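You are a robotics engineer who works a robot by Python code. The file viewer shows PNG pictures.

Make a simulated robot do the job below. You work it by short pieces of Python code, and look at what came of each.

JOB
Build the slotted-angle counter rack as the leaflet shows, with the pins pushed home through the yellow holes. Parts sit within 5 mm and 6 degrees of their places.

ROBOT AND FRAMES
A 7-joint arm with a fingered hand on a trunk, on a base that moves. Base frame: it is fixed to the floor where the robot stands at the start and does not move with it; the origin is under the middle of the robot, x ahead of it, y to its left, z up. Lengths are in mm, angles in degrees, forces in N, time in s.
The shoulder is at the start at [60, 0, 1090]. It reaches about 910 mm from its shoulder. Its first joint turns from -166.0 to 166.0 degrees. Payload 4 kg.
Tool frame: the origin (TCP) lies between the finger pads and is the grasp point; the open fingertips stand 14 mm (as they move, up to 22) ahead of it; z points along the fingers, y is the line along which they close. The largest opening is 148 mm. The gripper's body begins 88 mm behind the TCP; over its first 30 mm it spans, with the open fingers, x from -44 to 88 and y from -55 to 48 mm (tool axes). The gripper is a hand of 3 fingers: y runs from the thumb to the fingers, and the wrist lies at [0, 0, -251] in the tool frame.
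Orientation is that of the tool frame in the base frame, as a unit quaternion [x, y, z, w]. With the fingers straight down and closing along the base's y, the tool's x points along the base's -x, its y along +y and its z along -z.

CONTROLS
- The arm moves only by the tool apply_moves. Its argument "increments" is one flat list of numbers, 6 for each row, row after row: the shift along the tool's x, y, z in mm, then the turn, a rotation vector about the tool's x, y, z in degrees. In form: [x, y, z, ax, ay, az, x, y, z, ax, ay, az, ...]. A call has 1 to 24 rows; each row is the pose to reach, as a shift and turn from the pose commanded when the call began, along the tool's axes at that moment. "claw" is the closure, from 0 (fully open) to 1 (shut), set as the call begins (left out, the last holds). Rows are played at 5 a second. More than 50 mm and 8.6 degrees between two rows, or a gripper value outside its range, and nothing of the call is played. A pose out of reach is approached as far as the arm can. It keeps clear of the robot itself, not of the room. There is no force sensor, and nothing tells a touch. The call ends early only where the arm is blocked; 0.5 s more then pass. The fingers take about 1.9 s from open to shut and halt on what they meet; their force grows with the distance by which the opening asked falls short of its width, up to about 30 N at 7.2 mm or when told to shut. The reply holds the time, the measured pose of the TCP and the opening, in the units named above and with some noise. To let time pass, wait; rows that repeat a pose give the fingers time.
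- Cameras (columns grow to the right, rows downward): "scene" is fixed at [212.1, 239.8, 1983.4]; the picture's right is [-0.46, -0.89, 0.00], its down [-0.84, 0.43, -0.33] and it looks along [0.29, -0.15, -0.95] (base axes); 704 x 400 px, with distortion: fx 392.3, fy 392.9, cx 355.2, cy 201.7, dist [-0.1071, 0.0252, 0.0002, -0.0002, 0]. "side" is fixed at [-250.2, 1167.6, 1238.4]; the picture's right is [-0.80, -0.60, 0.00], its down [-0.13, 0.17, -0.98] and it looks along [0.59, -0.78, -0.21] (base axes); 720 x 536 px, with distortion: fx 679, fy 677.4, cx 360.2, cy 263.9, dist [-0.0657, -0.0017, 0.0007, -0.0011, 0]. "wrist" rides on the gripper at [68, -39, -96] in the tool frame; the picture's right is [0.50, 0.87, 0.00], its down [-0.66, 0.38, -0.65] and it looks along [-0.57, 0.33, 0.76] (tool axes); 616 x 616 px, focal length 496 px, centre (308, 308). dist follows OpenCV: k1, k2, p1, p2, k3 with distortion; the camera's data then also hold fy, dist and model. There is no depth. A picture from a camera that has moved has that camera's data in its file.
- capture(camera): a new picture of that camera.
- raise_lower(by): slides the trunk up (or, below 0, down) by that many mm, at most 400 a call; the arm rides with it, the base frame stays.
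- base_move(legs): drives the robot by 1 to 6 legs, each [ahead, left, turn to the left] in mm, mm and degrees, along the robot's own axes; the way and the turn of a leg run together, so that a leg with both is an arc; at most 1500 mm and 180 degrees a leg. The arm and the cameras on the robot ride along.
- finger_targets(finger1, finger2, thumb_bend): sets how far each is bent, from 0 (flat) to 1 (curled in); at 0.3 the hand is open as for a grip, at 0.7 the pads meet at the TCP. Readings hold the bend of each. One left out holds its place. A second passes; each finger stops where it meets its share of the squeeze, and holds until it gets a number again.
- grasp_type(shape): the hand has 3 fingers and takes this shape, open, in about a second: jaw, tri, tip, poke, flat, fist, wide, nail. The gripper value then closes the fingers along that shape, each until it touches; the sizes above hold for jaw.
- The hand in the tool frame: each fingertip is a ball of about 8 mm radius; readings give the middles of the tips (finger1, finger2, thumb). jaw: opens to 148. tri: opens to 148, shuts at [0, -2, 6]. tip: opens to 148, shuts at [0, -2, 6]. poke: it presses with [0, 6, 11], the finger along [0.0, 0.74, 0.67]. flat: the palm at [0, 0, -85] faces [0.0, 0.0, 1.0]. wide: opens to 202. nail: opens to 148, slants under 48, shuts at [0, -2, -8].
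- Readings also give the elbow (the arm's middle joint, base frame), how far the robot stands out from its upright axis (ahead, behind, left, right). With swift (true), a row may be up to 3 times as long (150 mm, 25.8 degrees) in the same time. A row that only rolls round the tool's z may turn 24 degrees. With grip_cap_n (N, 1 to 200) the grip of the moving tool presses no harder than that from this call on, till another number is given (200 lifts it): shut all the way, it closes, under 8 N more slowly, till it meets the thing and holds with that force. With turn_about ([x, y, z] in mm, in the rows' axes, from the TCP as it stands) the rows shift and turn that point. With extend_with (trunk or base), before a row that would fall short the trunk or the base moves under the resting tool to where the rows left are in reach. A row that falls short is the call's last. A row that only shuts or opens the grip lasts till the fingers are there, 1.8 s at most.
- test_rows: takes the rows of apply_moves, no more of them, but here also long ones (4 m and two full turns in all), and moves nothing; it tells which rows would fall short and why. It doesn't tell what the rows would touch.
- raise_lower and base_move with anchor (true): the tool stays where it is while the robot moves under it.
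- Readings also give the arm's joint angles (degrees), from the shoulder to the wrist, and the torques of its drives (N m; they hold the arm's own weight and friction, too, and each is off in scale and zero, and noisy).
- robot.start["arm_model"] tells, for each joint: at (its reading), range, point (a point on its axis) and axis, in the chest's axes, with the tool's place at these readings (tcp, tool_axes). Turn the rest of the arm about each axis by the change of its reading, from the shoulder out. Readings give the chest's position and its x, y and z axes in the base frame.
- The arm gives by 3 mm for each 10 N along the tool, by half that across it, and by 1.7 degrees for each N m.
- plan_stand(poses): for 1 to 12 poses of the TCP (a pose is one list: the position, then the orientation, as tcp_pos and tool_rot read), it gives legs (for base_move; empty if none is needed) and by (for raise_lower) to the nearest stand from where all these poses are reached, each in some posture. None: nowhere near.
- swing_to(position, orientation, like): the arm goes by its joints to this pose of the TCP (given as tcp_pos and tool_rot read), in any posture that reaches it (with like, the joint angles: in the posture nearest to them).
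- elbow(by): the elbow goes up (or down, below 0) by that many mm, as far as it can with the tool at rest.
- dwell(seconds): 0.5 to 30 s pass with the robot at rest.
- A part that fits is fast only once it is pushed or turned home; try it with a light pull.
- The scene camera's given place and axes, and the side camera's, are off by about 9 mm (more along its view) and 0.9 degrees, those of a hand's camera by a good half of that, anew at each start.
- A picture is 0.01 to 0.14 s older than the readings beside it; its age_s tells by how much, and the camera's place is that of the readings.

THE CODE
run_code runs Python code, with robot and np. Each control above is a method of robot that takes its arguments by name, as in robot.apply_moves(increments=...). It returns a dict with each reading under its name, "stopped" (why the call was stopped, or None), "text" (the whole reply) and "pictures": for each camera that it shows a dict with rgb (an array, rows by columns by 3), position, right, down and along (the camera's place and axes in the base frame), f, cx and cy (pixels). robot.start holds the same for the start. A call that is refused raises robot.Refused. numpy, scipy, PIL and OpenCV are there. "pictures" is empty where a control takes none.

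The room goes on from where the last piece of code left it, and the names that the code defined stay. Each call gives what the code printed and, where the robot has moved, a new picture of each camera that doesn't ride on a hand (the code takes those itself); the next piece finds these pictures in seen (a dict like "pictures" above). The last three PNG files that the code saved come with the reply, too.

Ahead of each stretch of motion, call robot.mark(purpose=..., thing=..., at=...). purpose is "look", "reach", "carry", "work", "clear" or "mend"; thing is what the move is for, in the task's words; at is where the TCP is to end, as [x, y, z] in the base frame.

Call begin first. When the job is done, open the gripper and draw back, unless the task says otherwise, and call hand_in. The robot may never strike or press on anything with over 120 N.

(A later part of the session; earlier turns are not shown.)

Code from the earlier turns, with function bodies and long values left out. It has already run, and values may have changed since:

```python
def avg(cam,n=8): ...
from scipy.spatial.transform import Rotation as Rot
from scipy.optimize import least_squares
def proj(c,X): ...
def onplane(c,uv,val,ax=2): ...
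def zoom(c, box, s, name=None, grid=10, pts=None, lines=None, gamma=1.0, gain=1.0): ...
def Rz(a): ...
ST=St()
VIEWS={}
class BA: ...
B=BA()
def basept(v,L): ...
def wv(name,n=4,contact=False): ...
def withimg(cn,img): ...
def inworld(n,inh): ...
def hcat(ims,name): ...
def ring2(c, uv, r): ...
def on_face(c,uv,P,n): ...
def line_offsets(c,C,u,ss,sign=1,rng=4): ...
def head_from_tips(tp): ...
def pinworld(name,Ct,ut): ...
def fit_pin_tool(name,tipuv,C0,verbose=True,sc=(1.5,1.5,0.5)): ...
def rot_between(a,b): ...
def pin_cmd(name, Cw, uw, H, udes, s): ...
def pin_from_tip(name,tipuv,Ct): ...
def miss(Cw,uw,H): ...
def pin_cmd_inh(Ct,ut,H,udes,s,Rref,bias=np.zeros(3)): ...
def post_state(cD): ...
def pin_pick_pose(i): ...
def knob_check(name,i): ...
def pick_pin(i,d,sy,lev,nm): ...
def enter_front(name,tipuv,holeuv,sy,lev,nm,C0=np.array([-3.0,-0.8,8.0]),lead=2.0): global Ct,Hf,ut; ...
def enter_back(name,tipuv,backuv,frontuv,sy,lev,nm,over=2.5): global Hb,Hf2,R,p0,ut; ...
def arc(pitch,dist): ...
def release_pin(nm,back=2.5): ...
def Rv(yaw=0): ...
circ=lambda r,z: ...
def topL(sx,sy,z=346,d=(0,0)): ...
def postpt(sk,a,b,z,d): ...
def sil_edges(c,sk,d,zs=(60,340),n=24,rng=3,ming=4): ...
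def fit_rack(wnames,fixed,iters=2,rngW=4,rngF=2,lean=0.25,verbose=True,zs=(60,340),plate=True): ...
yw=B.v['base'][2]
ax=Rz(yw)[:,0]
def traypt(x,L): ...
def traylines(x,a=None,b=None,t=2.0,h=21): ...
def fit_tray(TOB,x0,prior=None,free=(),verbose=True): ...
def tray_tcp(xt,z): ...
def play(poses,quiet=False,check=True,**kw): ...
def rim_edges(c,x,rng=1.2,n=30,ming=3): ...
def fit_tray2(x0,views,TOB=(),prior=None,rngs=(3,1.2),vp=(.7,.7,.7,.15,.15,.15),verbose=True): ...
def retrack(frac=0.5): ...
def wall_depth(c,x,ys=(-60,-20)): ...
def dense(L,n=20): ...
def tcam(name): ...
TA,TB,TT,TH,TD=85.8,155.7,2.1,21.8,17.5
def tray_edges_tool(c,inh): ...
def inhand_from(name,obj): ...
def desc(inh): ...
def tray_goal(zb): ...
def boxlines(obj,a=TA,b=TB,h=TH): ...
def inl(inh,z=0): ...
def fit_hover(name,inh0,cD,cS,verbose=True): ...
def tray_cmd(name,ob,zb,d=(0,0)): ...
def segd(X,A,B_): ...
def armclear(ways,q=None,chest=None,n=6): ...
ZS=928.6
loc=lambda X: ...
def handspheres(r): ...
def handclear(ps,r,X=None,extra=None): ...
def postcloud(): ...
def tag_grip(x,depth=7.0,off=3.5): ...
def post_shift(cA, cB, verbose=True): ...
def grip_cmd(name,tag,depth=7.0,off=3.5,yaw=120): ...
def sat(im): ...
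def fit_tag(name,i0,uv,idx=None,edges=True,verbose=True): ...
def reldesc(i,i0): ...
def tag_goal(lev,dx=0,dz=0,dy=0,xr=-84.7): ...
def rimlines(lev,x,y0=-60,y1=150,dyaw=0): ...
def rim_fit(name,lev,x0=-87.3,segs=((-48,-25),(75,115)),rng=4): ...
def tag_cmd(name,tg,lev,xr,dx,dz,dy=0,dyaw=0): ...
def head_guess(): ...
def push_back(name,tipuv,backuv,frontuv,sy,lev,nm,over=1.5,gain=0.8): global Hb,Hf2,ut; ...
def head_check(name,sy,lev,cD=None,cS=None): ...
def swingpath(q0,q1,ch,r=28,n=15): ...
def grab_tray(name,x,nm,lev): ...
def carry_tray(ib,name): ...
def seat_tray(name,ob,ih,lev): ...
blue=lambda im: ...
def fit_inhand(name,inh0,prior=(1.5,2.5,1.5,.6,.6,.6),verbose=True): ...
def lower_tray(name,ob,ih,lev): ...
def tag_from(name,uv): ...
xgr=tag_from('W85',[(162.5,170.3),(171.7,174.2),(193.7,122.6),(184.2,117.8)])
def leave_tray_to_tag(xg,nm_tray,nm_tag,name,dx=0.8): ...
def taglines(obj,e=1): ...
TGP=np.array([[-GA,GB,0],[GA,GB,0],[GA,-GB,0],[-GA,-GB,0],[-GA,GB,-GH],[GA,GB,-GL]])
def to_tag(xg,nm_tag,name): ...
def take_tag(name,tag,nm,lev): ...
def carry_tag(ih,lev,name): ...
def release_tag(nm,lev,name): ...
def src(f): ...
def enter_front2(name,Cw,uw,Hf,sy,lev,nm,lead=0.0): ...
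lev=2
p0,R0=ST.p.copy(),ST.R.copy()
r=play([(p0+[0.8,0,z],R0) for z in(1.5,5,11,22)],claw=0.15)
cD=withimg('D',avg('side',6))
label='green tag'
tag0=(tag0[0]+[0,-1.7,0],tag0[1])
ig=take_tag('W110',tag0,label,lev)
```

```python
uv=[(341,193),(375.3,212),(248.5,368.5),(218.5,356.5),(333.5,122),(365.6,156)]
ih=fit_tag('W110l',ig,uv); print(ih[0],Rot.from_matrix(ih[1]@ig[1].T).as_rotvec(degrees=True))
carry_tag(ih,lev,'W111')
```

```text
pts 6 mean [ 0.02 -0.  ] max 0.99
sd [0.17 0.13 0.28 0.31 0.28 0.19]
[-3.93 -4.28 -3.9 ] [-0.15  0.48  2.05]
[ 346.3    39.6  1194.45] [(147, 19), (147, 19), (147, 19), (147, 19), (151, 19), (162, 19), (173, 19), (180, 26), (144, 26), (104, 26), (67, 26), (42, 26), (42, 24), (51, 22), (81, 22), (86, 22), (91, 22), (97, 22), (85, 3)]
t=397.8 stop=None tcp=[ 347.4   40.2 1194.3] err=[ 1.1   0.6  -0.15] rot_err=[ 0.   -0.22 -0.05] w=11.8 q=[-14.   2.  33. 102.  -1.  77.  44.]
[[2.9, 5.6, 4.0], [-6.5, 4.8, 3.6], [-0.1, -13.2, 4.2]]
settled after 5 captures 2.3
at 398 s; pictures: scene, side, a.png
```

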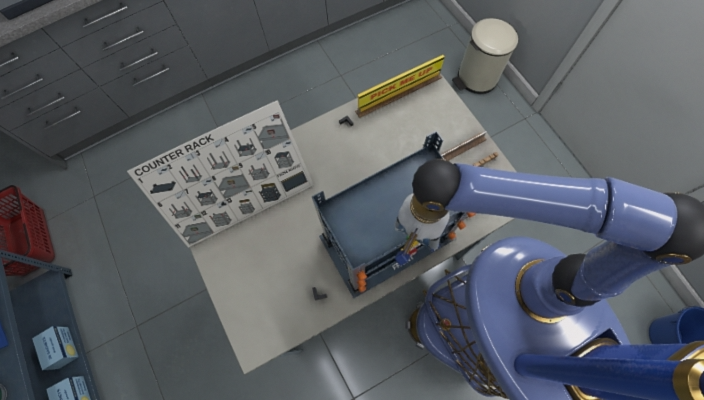

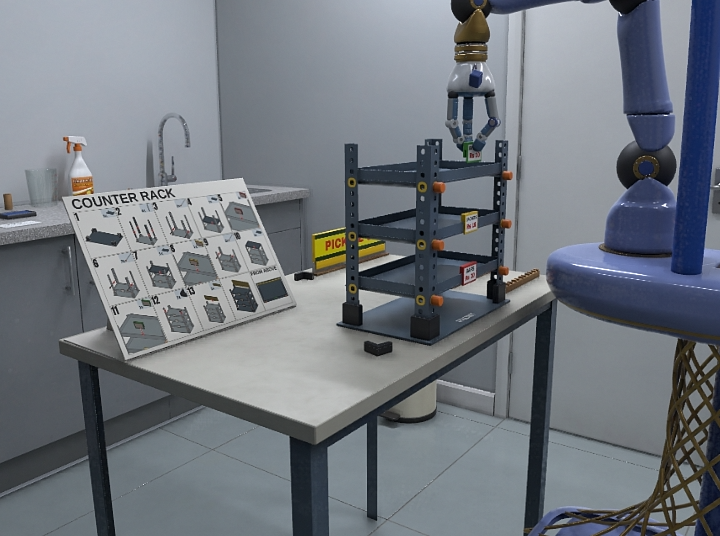

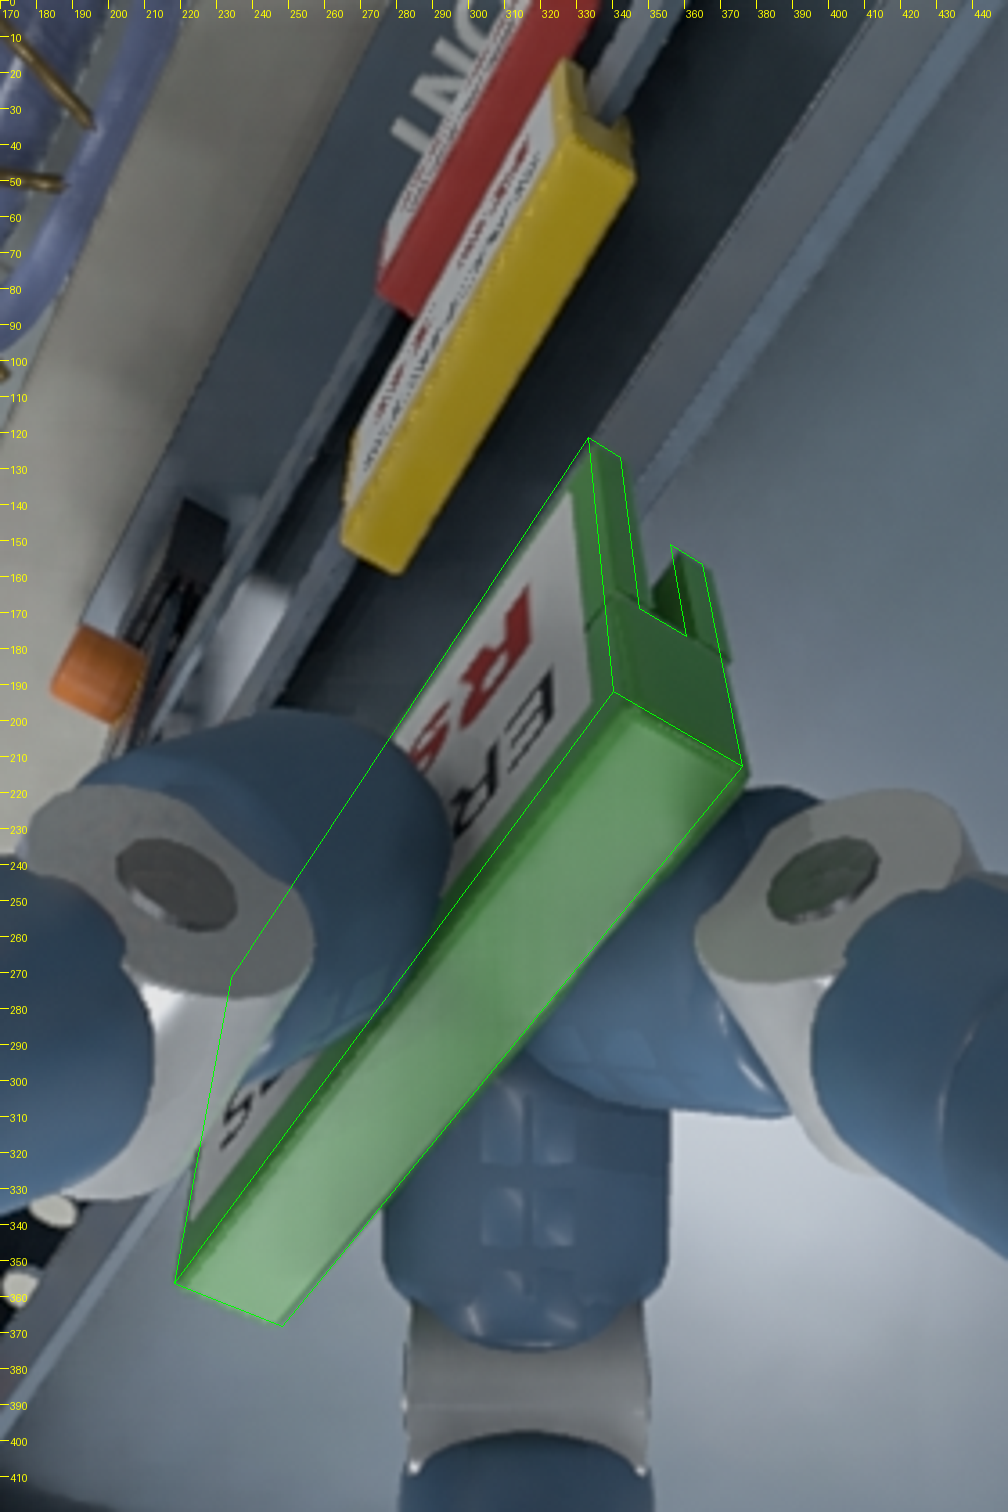

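```python
uv=[(342,195),(378.3,214.5),(248.5,369),(218.7,357.3),(333.6,123),(366,157.5)]
ih2=fit_tag('W111',ih,uv); print(ih2[0],Rot.from_matrix(ih2[1]@ih[1].T).as_rotvec(degrees=True))
xr,dyw=rim_fit('W111',lev,x0=-86.5,segs=((20,45),(-135,-100)),rng=6)
tg=inworld('W111',ih2); print(reldesc(tg) if False else tg[0], tag_goal(lev)[0])
A_=basept(B.v,[[xr+np.radians(dyw)*150,-150,0],[xr-np.radians(dyw)*60,60,0]]); A_[:,2]=ZS+200+TH
zoom(B.cam('W111'),(130,0,480,450),3,'a.png',grid=20,lines=[A_,A_+ax*2.1,A_-[0,0,18]],gamma=0.7)
```

```text
pts 6 mean [-0.01 -0.01] max 0.63
sd [0.16 0.13 0.28 0.3  0.25 0.19]
[-4.11 -3.95 -4.03] [0.68 0.1  0.43]
[-85.3 -85.  -85.7 -85.6 -85.6 -85.5 -85.7 -85.7 -85.7 -85.7]
[-84.8 -85.  -85.1 -85.1 -85.1 -85.1 -85.1 -85.1 -85.2 -85.1]
rim outer face at -85.53 yaw 0.21
[ 343.19   35.58 1198.44] [ 347.3    35.58 1163.4 ]
at 398 s; pictures: a.png
```

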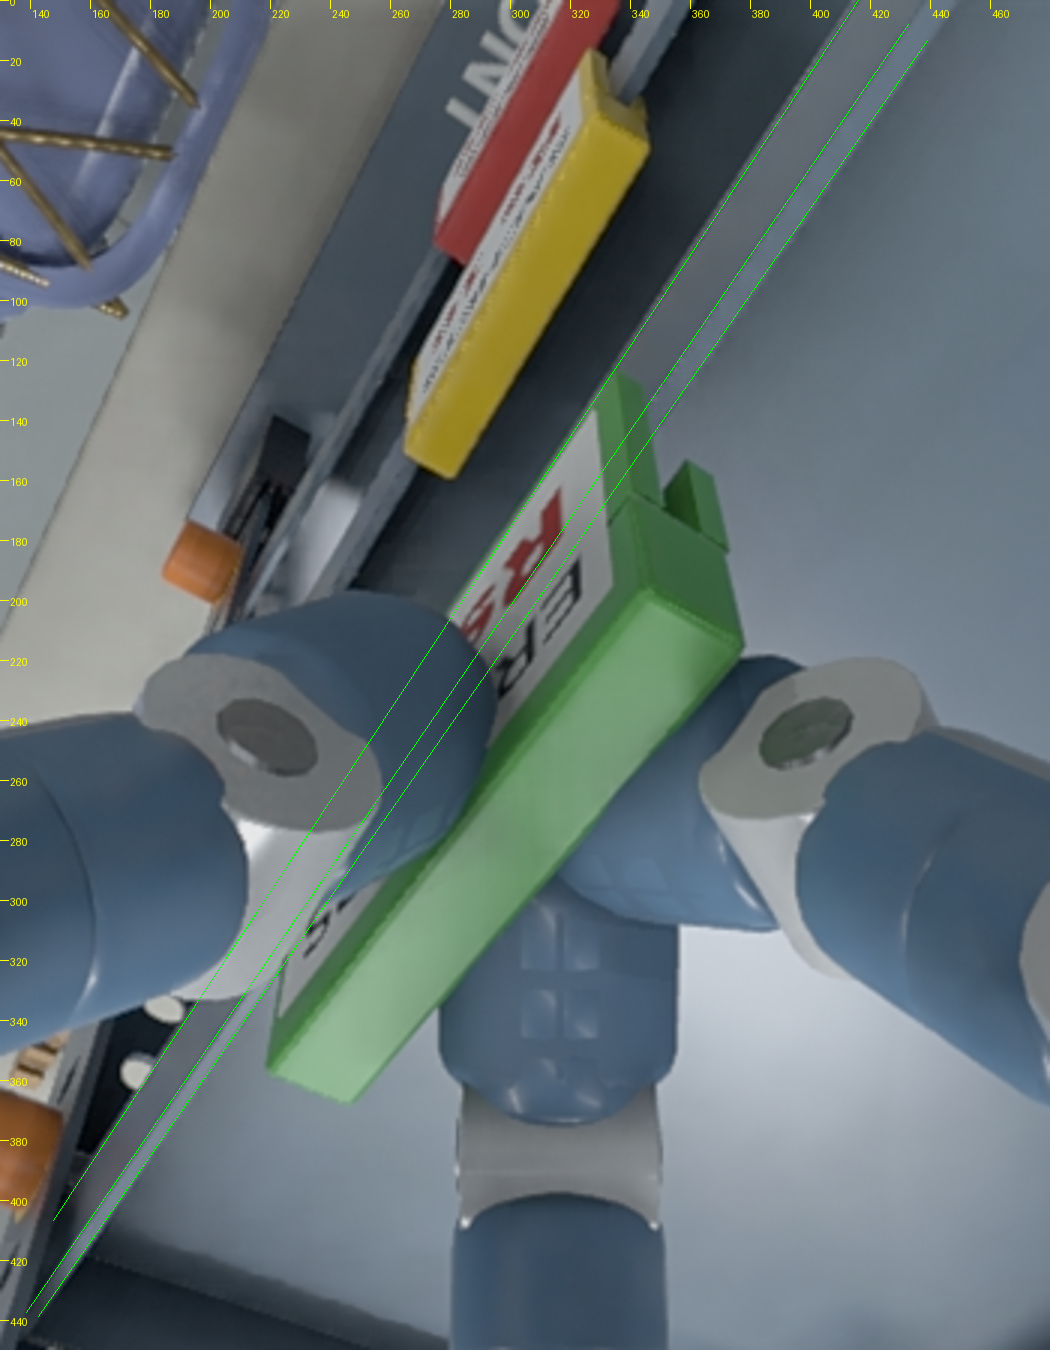

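```python
ps=[tag_cmd('W111',tg,lev,xr,dx,dz,dyaw=dyw,dy=-0.5) for dx,dz in[(-3.2,29),(-2.8,22),(-2,18),(-0.5,17),(0.6,17)]]
r=play(ps); print(r['fingertips'])
wv('W112',n=4)
xr2,dyw2=rim_fit('W112',lev,x0=xr,segs=((25,45),(-135,-100)),rng=6)
tg2=inworld('W112',ih2); print(Rz(yw).T@(tg2[0]-tag_goal(lev,xr=xr2+1.15)[0]),Rot.from_matrix(tg2[1]@Rz(yw).T).as_rotvec(degrees=True))
A_=basept(B.v,[[xr2+np.radians(dyw2)*150,-150,0],[xr2-np.radians(dyw2)*60,60,0]]); A_[:,2]=ZS+200+TH
zoom(B.cam('W112'),(290,70,430,240),7,'a.png',grid=10,lines=[A_,A_+ax*2.1]+taglines(tg2),gamma=0.7)
```

```text
t=399.1 stop=None tcp=[ 351.9   39.4 1176.9] err=[0.56 0.23 0.47] rot_err=[-0.26  0.01 -0.32] w=11.8 q=[-15.   3.  33. 104.  -2.  74.  44.]
[[2.9, 5.6, 4.0], [-6.5, 4.8, 3.6], [-0.1, -13.2, 4.2]]
settled after 6 captures 2.4
[-85.  -85.6 -85.7 -85.6 -85.7 -85.6 -85.5 -85.6 -85.7]
[-84.5 -84.5 -84.7 -84.7 -84.6 -84.6 -84.7 -84.7 -84.8 -84.8]
rim outer face at -85.38 yaw 0.34
[ 0.17 -0.67 17.32] [-0.13  0.12  0.07]
at 399 s; pictures: scene, side, a.png
```

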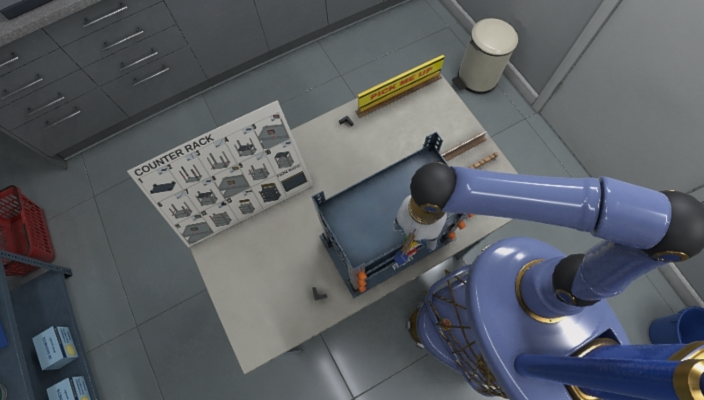

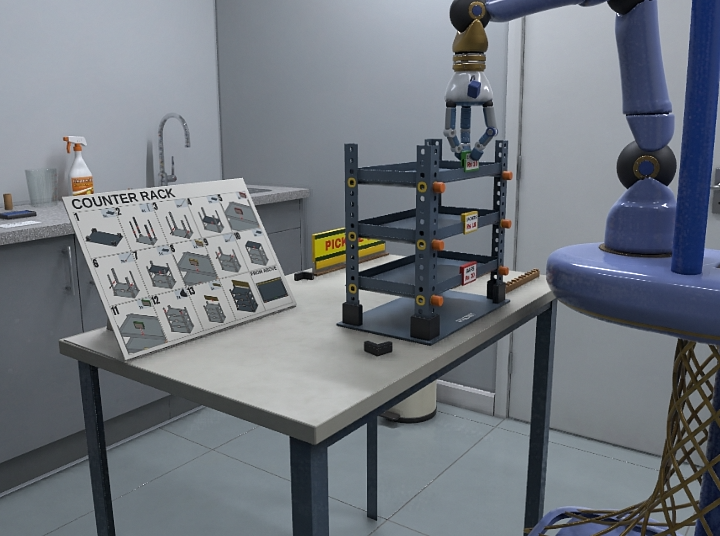

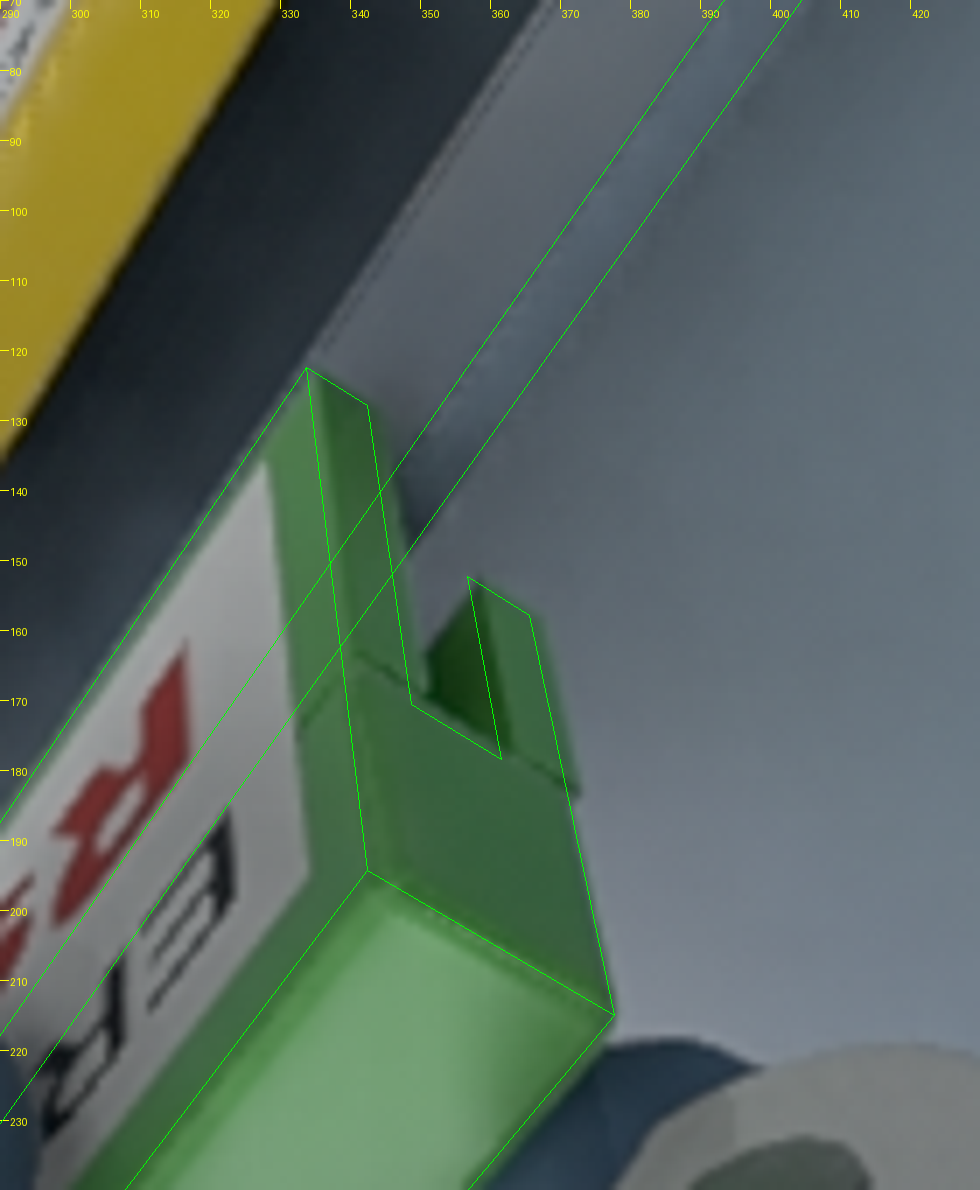

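```python
robot.mark(purpose='work',thing='press the green tag onto the rim',at=list(np.round(ST.p-[0,0,19])))
ps=[tag_cmd('W112',tg2,lev,xr2,dx,dz,dyaw=dyw2,dy=-0.5) for dx,dz in[(0.3,15),(0.3,13),(0.3,10),(0.3,6),(0.3,2),(0.4,-0.5),(0.4,-2)]]
r=play(ps); print(r['fingertips'])
wv('W113',n=4,contact=True)
tg3=inworld('W113',ih2); print(Rz(yw).T@(tg3[0]-tag_goal(lev,xr=xr2+1.15)[0]))
zoom(B.cam('W113'),(290,70,430,240),7,'a.png',grid=10,lines=[A_,A_+ax*2.1]+taglines(tg3),gamma=0.7)
```

```text
t=400.6 stop=None tcp=[ 351.8   40.3 1159.4] err=[0.25 0.93 2.27] rot_err=[ 0.19 -0.09 -0.01] w=11.9 q=[-15.   3.  33. 107.  -2.  71.  44.]
[[2.9, 5.6, 4.0], [-6.5, 4.8, 3.6], [-0.1, -13.2, 4.2]]
settled after 2 captures 1.6
[0.4  0.28 0.01]
at 401 s; pictures: scene, side, a.png
```

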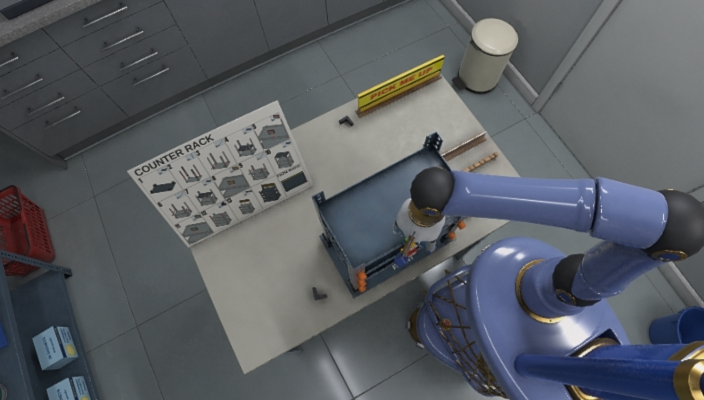

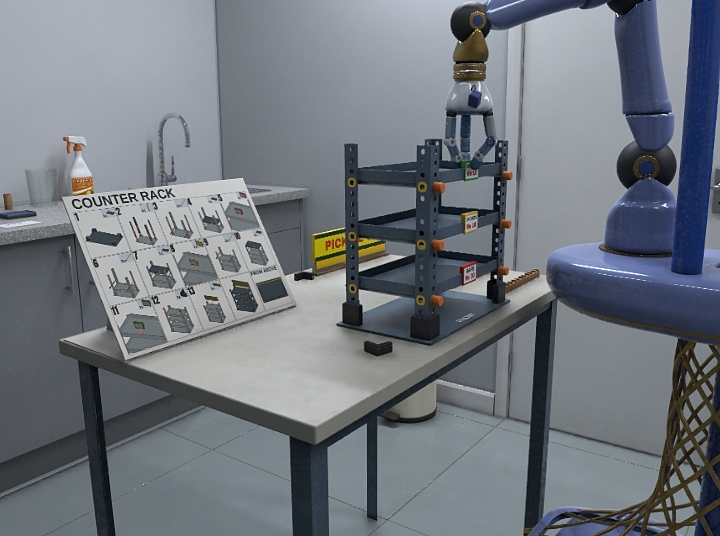

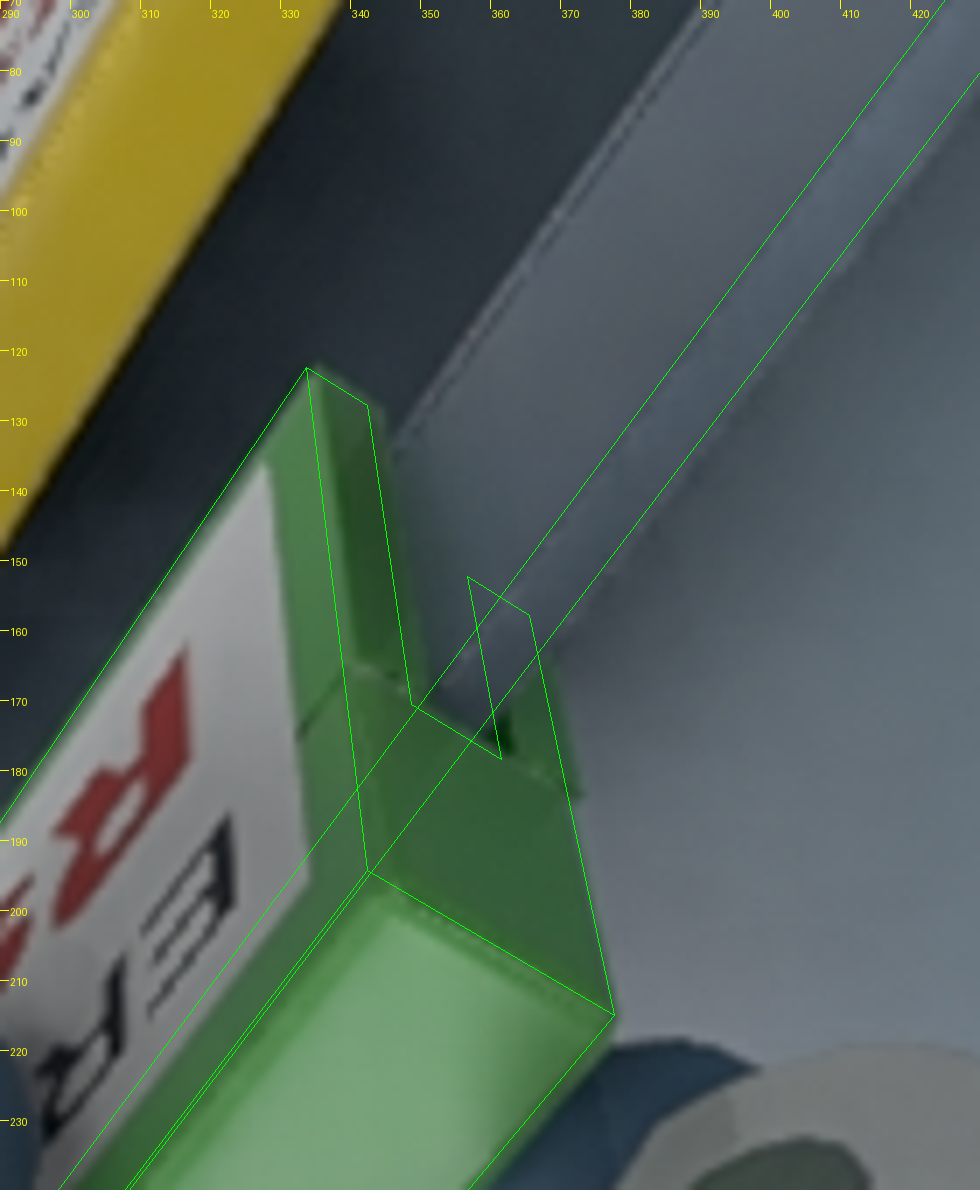

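```python
r=release_tag(label,lev,'W114')
```

```text
t=402.5 stop=None tcp=[ 344.5   40.4 1206.2] err=[0.95 1.03 1.07] rot_err=[ 0.35 -0.09 -0.01] w=45.7 q=[-15.   0.  32. 101.  -1.  78.  43.]
[[27.5, 15.7, 6.2], [-25.0, 15.3, 6.2], [-0.3, -30.4, 5.8]]
settled after 7 captures 1.4
(-1, -1) [[0.3, 0.5], [0.3, 0.4], [0.8, 0.5]]
(-1, 1) [[0.0], [0.0], [0.9]]
(1, -1) [[], [1.4, -0.8], [-0.4, -1.3]]
(1, 1) [[0.1, 1.4], [-0.1, 0.2], [-0.0, 0.2]]
at 402 s; pictures: scene, side, a.png, b.png
```

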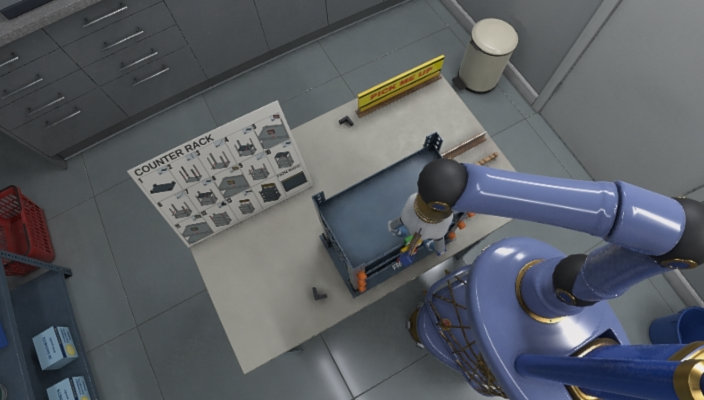

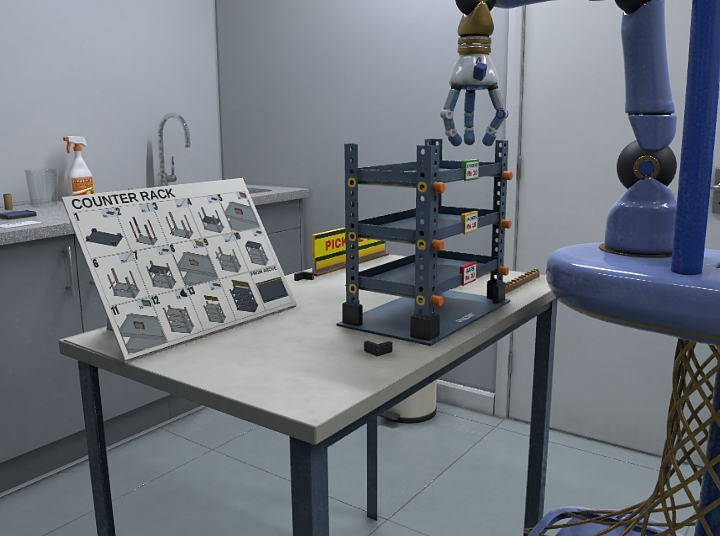

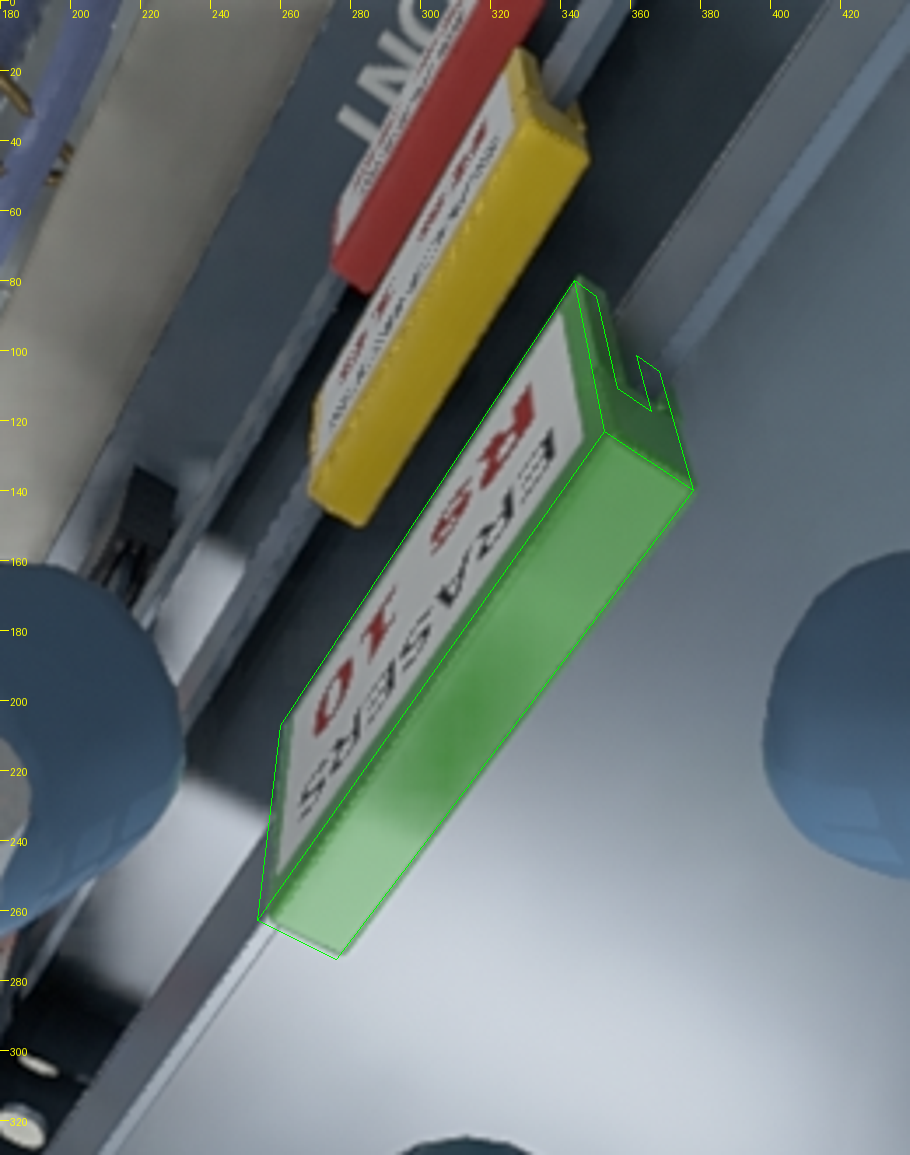

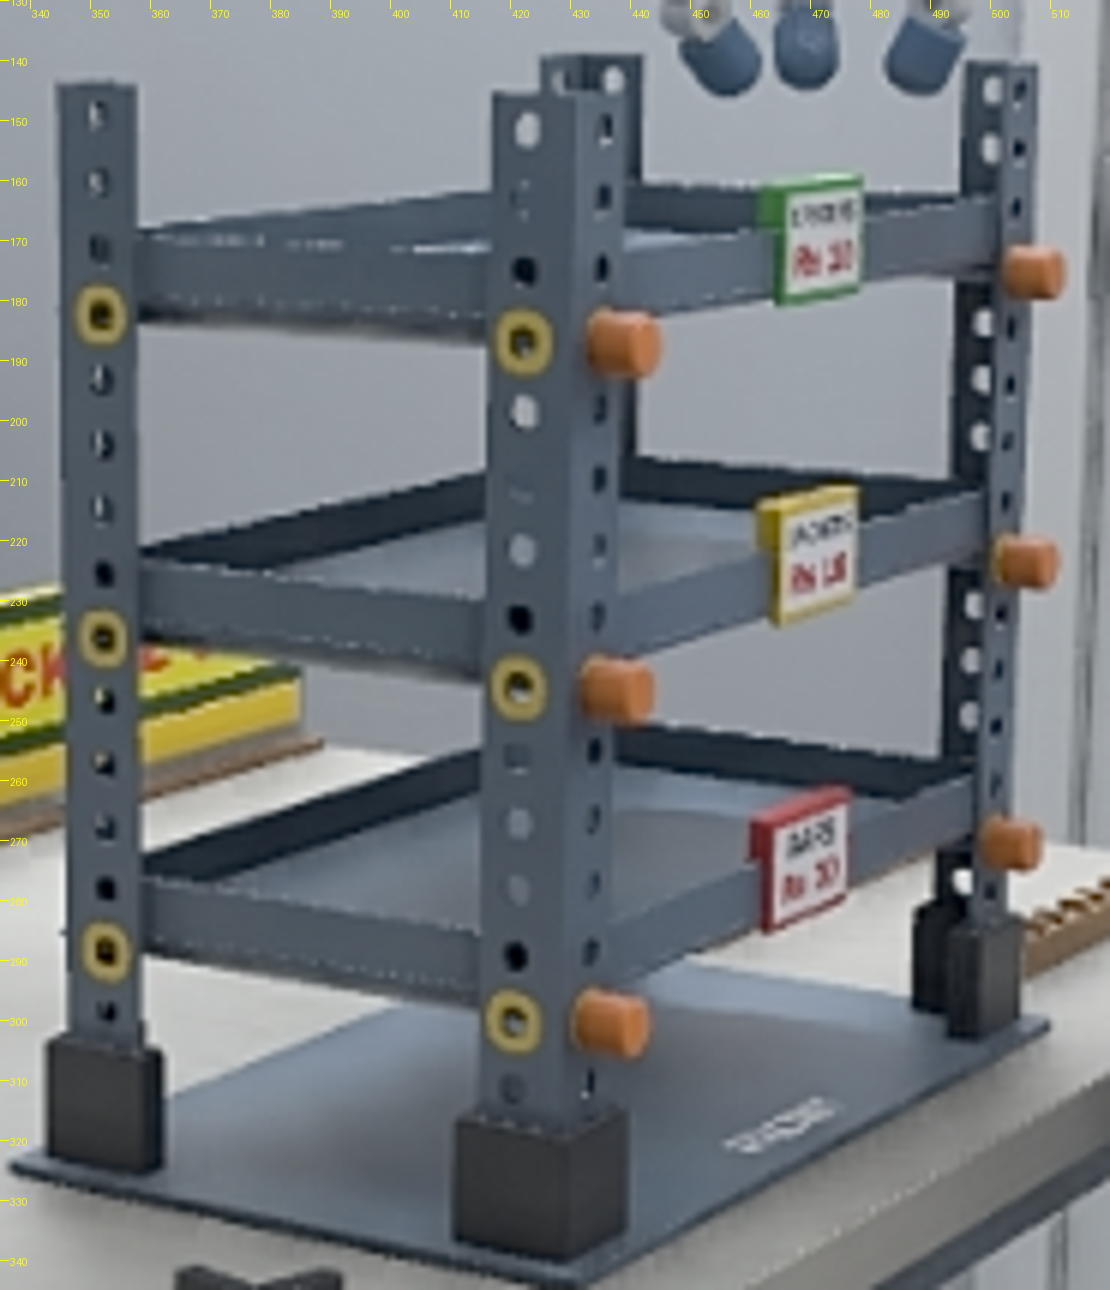

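```python
cD=withimg('D',avg('side',10)); cS=withimg('S',avg('scene',10))
hcat([zoom(cD,(355,330,400,365),16,None,grid=5,gamma=0.6),zoom(cS,(305,278,335,308),18,None,grid=5,gamma=0.6),zoom(cS,(330,106,360,136),18,None,grid=5,gamma=0.6)],'a.png')
# which wrist views see the caps
for nm in VIEWS:
    try: c=B.cam(nm)
    except Exception as e: continue
    out=[]
    for X in ([355,300,860],[815,-35,860]):
        X=np.array(X,float); dz=(X-c['position'])@np.array(c['along'])
        if dz>30:
            uv=proj(c,X)[0]
            if (uv>10).all() and (uv<606).all(): out.append((X[0],np.round(uv),round(dz)))
    if out: print(nm,out)
hcat([zoom(cD,(285,262,325,290),16,None,grid=5,gamma=0.6),zoom(cD,(150,285,260,345),10,None,grid=10,gamma=0.9)],'b.png')
```

```text
W0 [(np.float64(815.0), array([223., 469.]), 740)]
W5 [(np.float64(355.0), array([ 83., 193.]), 122)]
W16 [(np.float64(815.0), array([377., 411.]), 624)]
W17 [(np.float64(815.0), array([368., 433.]), 610)]
W18 [(np.float64(815.0), array([366., 437.]), 610)]
W19 [(np.float64(815.0), array([385., 451.]), 565)]
W21 [(np.float64(355.0), array([ 75., 452.]), 574)]
W22 [(np.float64(355.0), array([ 58., 464.]), 564)]
W23 [(np.float64(355.0), array([ 56., 463.]), 563)]
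W24 [(np.float64(355.0), array([ 53., 470.]), 557)]
W25 [(np.float64(355.0), array([ 55., 465.]), 562)]
W26 [(np.float64(355.0), array([ 54., 465.]), 561)]
W27 [(np.float64(355.0), array([ 46., 481.]), 516)]
W29 [(np.float64(355.0), array([333., 187.]), 485)]
W30 [(np.float64(355.0), array([317., 205.]), 484)]
W31 [(np.float64(355.0), array([313., 206.]), 483)]
W32 [(np.float64(355.0), array([335., 199.]), 437)]
W33 [(np.float64(355.0), array([323., 183.]), 492)]
W48 [(np.float64(815.0), array([398.,  93.]), 763)]
W49 [(np.float64(815.0), array([386., 150.]), 639)]
W50 [(np.float64(815.0), array([378., 166.]), 624)]
W51 [(np.float64(815.0), array([376., 150.]), 655)]
W52 [(np.float64(815.0), array([503.,  96.]), 588)]
W53 [(np.float64(815.0), array([359., 170.]), 653)]
W54 [(np.float64(815.0), array([357., 180.]), 632)]
W55 [(np.float64(815.0), array([354., 162.]), 666)]
W56 [(np.float64(815.0), array([439., 258.]), 862)]
W57 [(np.float64(815.0), array([497., 173.]), 531)]
W63 [(np.float64(815.0), array([552., 263.]), 545)]
W64 [(np.float64(815.0), array([568., 286.]), 528)]
W66 [(np.float64(815.0), array([115., 492.]), 345)]
W67 [(np.float64(815.0), array([ 96., 560.]), 310)]
W68 [(np.float64(815.0), array([111., 508.]), 335)]
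W69 [(np.float64(355.0), array([424., 419.]), 387)]
W70 [(np.float64(355.0), array([399., 440.]), 380)]
W71 [(np.float64(355.0), array([406., 459.]), 367)]
W72 [(np.float64(355.0), array([391., 410.]), 402)]
W81 [(np.float64(815.0), array([334., 128.]), 809)]
W82 [(np.float64(815.0), array([332., 174.]), 676)]
W83 [(np.float64(815.0), array([330., 188.]), 658)]
W84 [(np.float64(815.0), array([334., 172.]), 687)]
W87 [(np.float64(815.0), array([561., 275.]), 546)]
W87i [(np.float64(815.0), array([568., 292.]), 528)]
W102 [(np.float64(815.0), array([282., 155.]), 851)]
W103 [(np.float64(815.0), array([273., 159.]), 845)]
W104 [(np.float64(815.0), array([257., 214.]), 721)]
W105 [(np.float64(815.0), array([256., 225.]), 701)]
W106 [(np.float64(815.0), array([262., 208.]), 733)]
W109 [(np.float64(815.0), array([562., 274.]), 545)]
W109i [(np.float64(815.0), array([570., 291.]), 528)]
W109s [(np.float64(815.0), array([590., 323.]), 486)]
W111 [(np.float64(815.0), array([604., 319.]), 582)]
W112 [(np.float64(815.0), array([604., 326.]), 570)]
W113 [(np.float64(815.0), array([604., 339.]), 561)]
W114 [(np.float64(815.0), array([591., 314.]), 598)]
at 402 s; pictures: a.png, b.png
```

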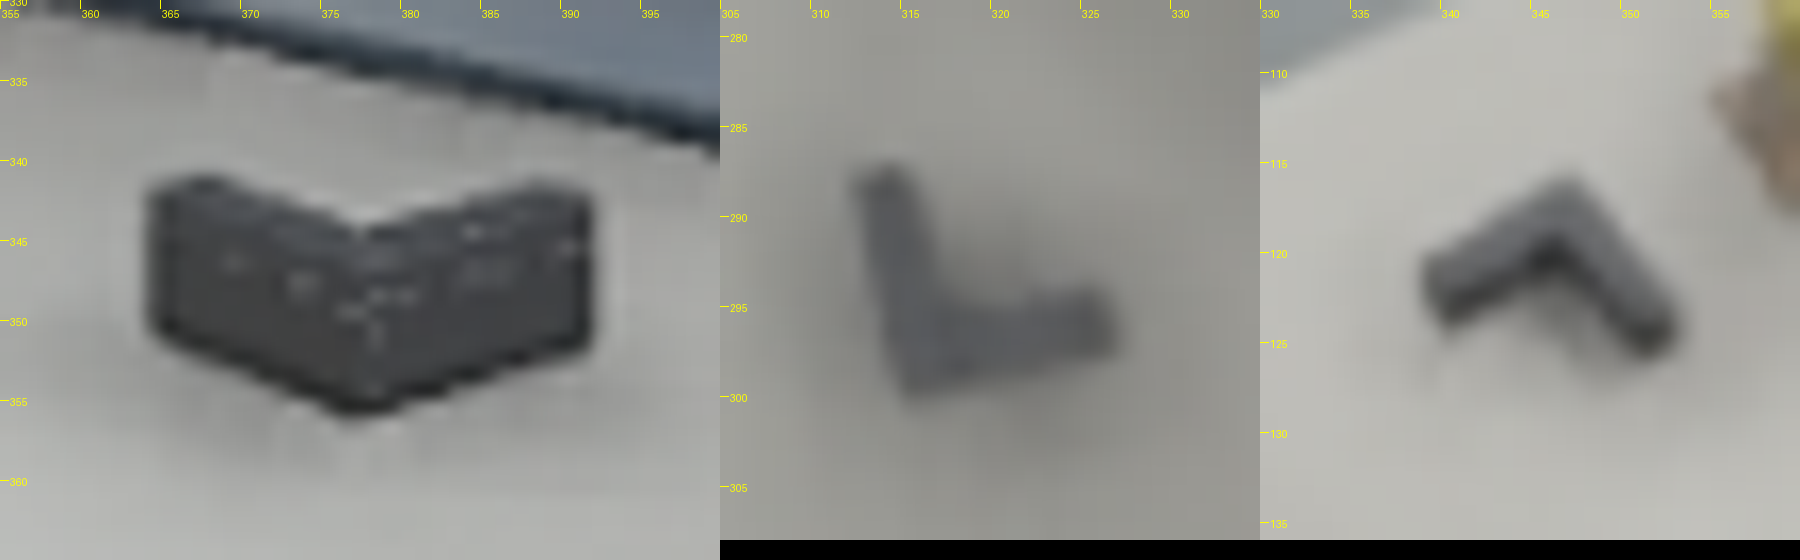

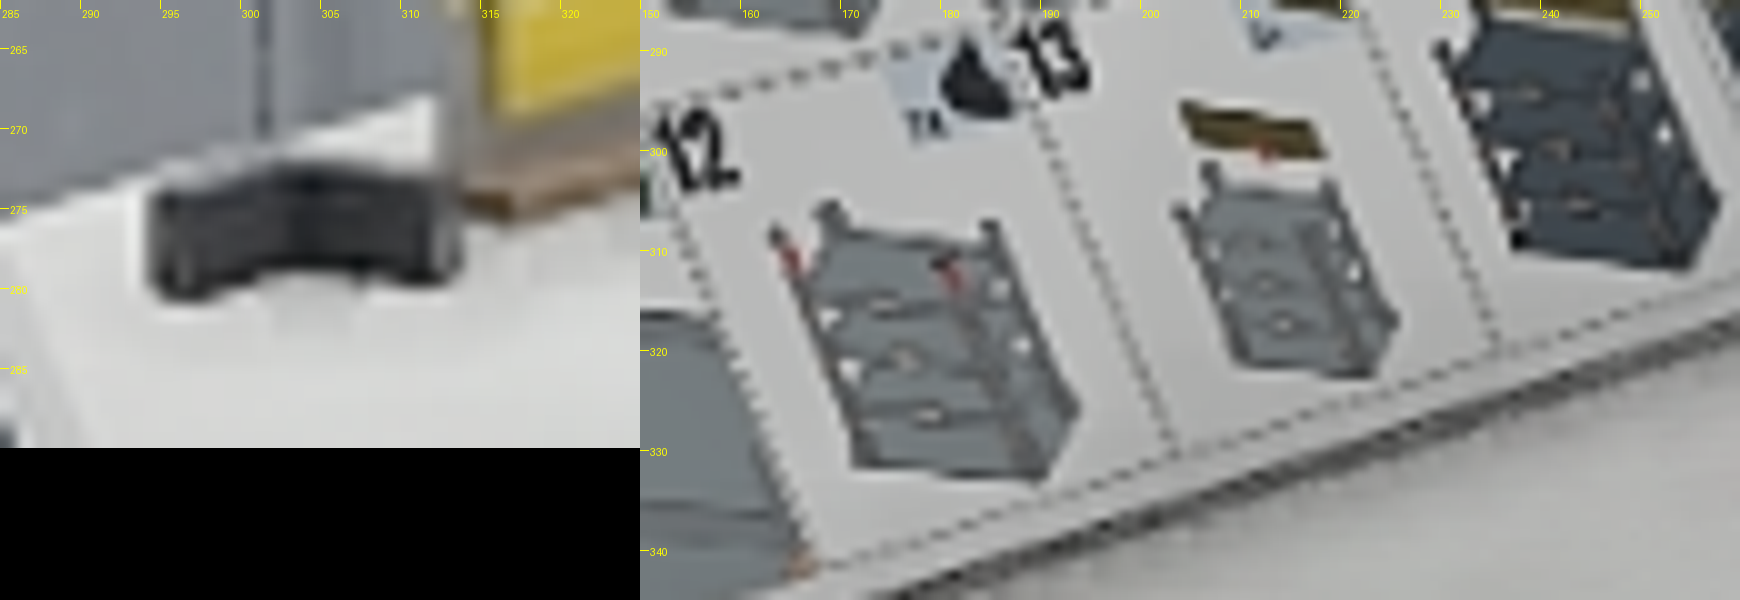

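```python
def crop(nm,X,h,s,gamma=0.55,**kw):
    c=B.cam(nm) if isinstance(nm,str) else nm; u,v=proj(c,np.array(X,float))[0]; b=(int(u-h),int(v-h),int(u+h),int(v+h))
    b=(max(0,b[0]),max(0,b[1]),min(616 if isinstance(nm,str) else 720,b[2]),min(616,b[3]))
    return zoom(c,b,s,None,grid=10,gamma=gamma,**kw)
hcat([crop('W5',[355,300,860],150,2.2),crop('W71',[355,300,860],45,7),crop('W32',[355,300,860],45,7)],'a.png')
hcat([crop('W67',[815,-35,860],55,6),crop('W57',[815,-35,860],40,8),crop('W19',[815,-35,860],40,8)],'b.png')
```

```text
at 402 s; pictures: a.png, b.png
```

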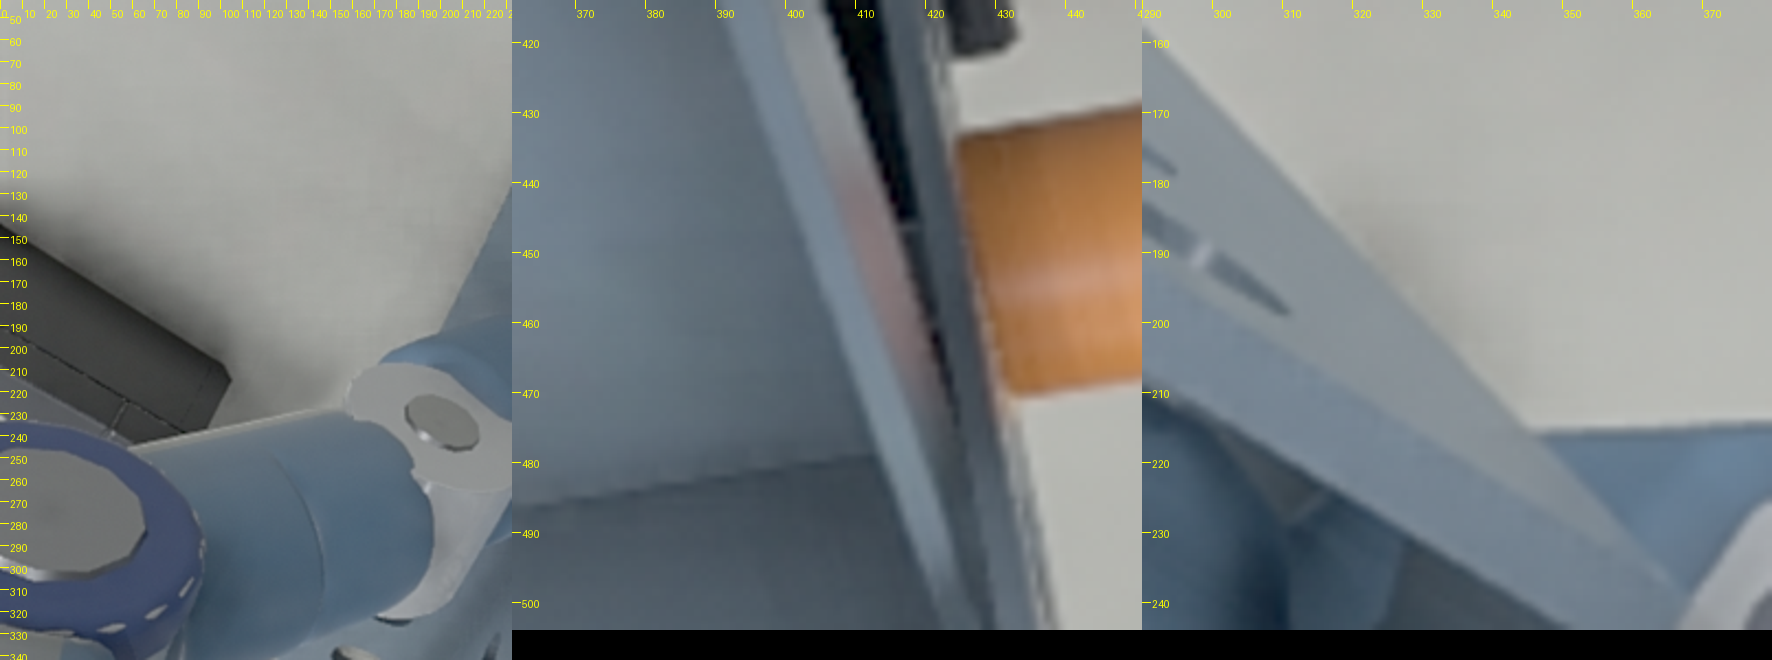

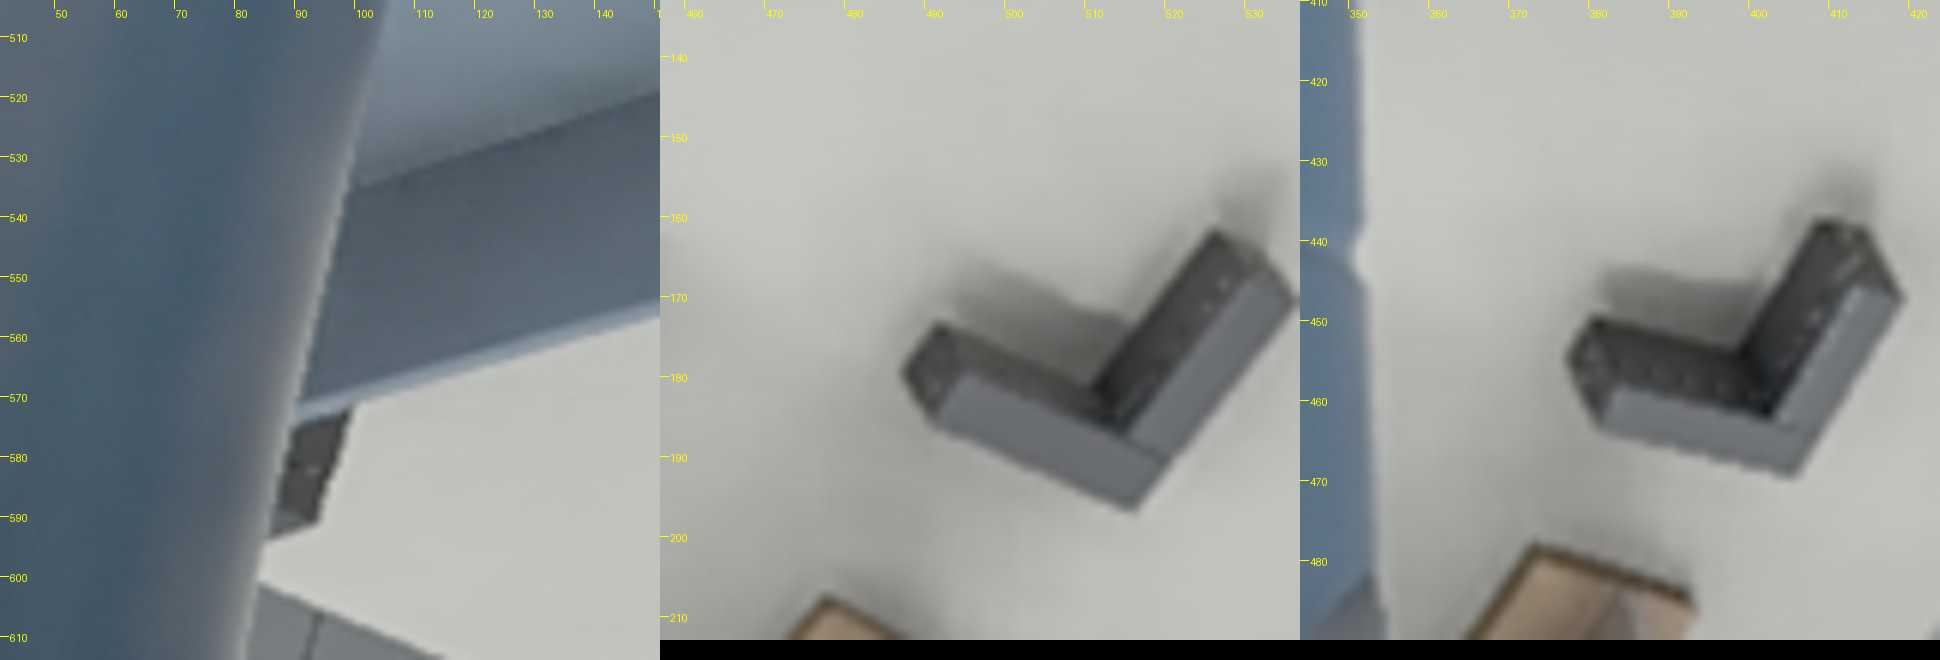

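```python
ZT=850.6
def capv(L,W,H):
    # local: outer corner at the origin, arms along +x and +y, z=0 at the top
    P=np.array([[0,0],[L,0],[L,W],[W,W],[W,L],[0,L]],float)
    return np.r_[np.c_[P,np.zeros(6)],np.c_[P,-H*np.ones(6)]]
def caplines(ob,L=None,W=None,H=None):
    V=ob[0]+capv(L or CL,W or CW,H or CH)@ob[1].T
    return [V[[0,1,2,3,4,5,0]],V[[6,7,8,9,10,11,6]]]+[V[[i,i+6]] for i in range(6)]
obs={'W57':{'A_o':(491.2,186),'A_i':(495.2,179.5),'I':(515.3,187.3),'O':(516.2,196.8),'B_i':(532,167),'B_o':(537,170.5),'a_o':(487.2,179.2),'a_i':(491.6,173.2),'i':(511.2,181),'b_i':(526.3,161.6),'b_o':(531.3,164.3)},
     'W19':{'A_o':(381.3,463.6),'A_i':(383.8,458.3),'I':(403,462.5),'O':(405.8,469.6),'B_i':(413.3,445.3),'B_o':(419.6,447.2),'a_o':(377,454.6),'a_i':(380,449.3),'i':(398.6,454),'b_i':(408.5,437.2),'b_o':(414.6,438.7)}}
for k in('O','A_o','B_o'): print(k,onplane(B.cam('W57'),obs['W57'][k],ZT+15),onplane(B.cam('W19'),obs['W19'][k],ZT+15))
best=None
for IDX in ({'O':0,'A_o':1,'A_i':2,'I':3,'B_i':4,'B_o':5},{'O':0,'B_o':1,'B_i':2,'I':3,'A_i':4,'A_o':5}):
    IDX=dict(IDX); IDX.update({k.lower() if len(k)==1 else k[0].lower()+k[1:]:v+6 for k,v in list(IDX.items())})
    def res(x):
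        V=np.r_[x[:2],ZT+x[5]]+capv(*x[3:6])@Rz(x[2]).T; o=[]
        for j,n in enumerate(obs):
            o.append((proj(B.cam(n),V[[IDX[k] for k in obs[n]]])+x[6+2*j:8+2*j]-np.array(list(obs[n].values()))).ravel())
        return np.r_[np.concatenate(o),x[6:]/3]
    for y0 in(0,90,180,270):
        r_=least_squares(res,[830,-45,y0,35,8,15,0,0,0,0])
        if r_.x[3]>0 and r_.x[4]>0 and(best is None or r_.cost<best.cost): best=r_
print(best.x,best.cost)
hcat([crop(n,[355,300,860],55,4.5) for n in('W69','W72','W29','W33')],'a.png')
hcat([crop(n,[355,300,860],45,5) for n in('W21','W24','W27')],'b.png')
```

```text
O [849.47 -44.12 865.6 ] [850.33 -45.47 865.6 ]
A_o [816.51 -48.12 865.6 ] [817.1  -49.09 865.6 ]
B_o [845.82 -10.73 865.6 ] [846.8  -12.02 865.6 ]
[849.85 -44.42  96.66  33.68   8.03  15.09   0.09  -0.47  -0.23   0.65] 2.2125383301731603
at 402 s; pictures: a.png, b.png
```

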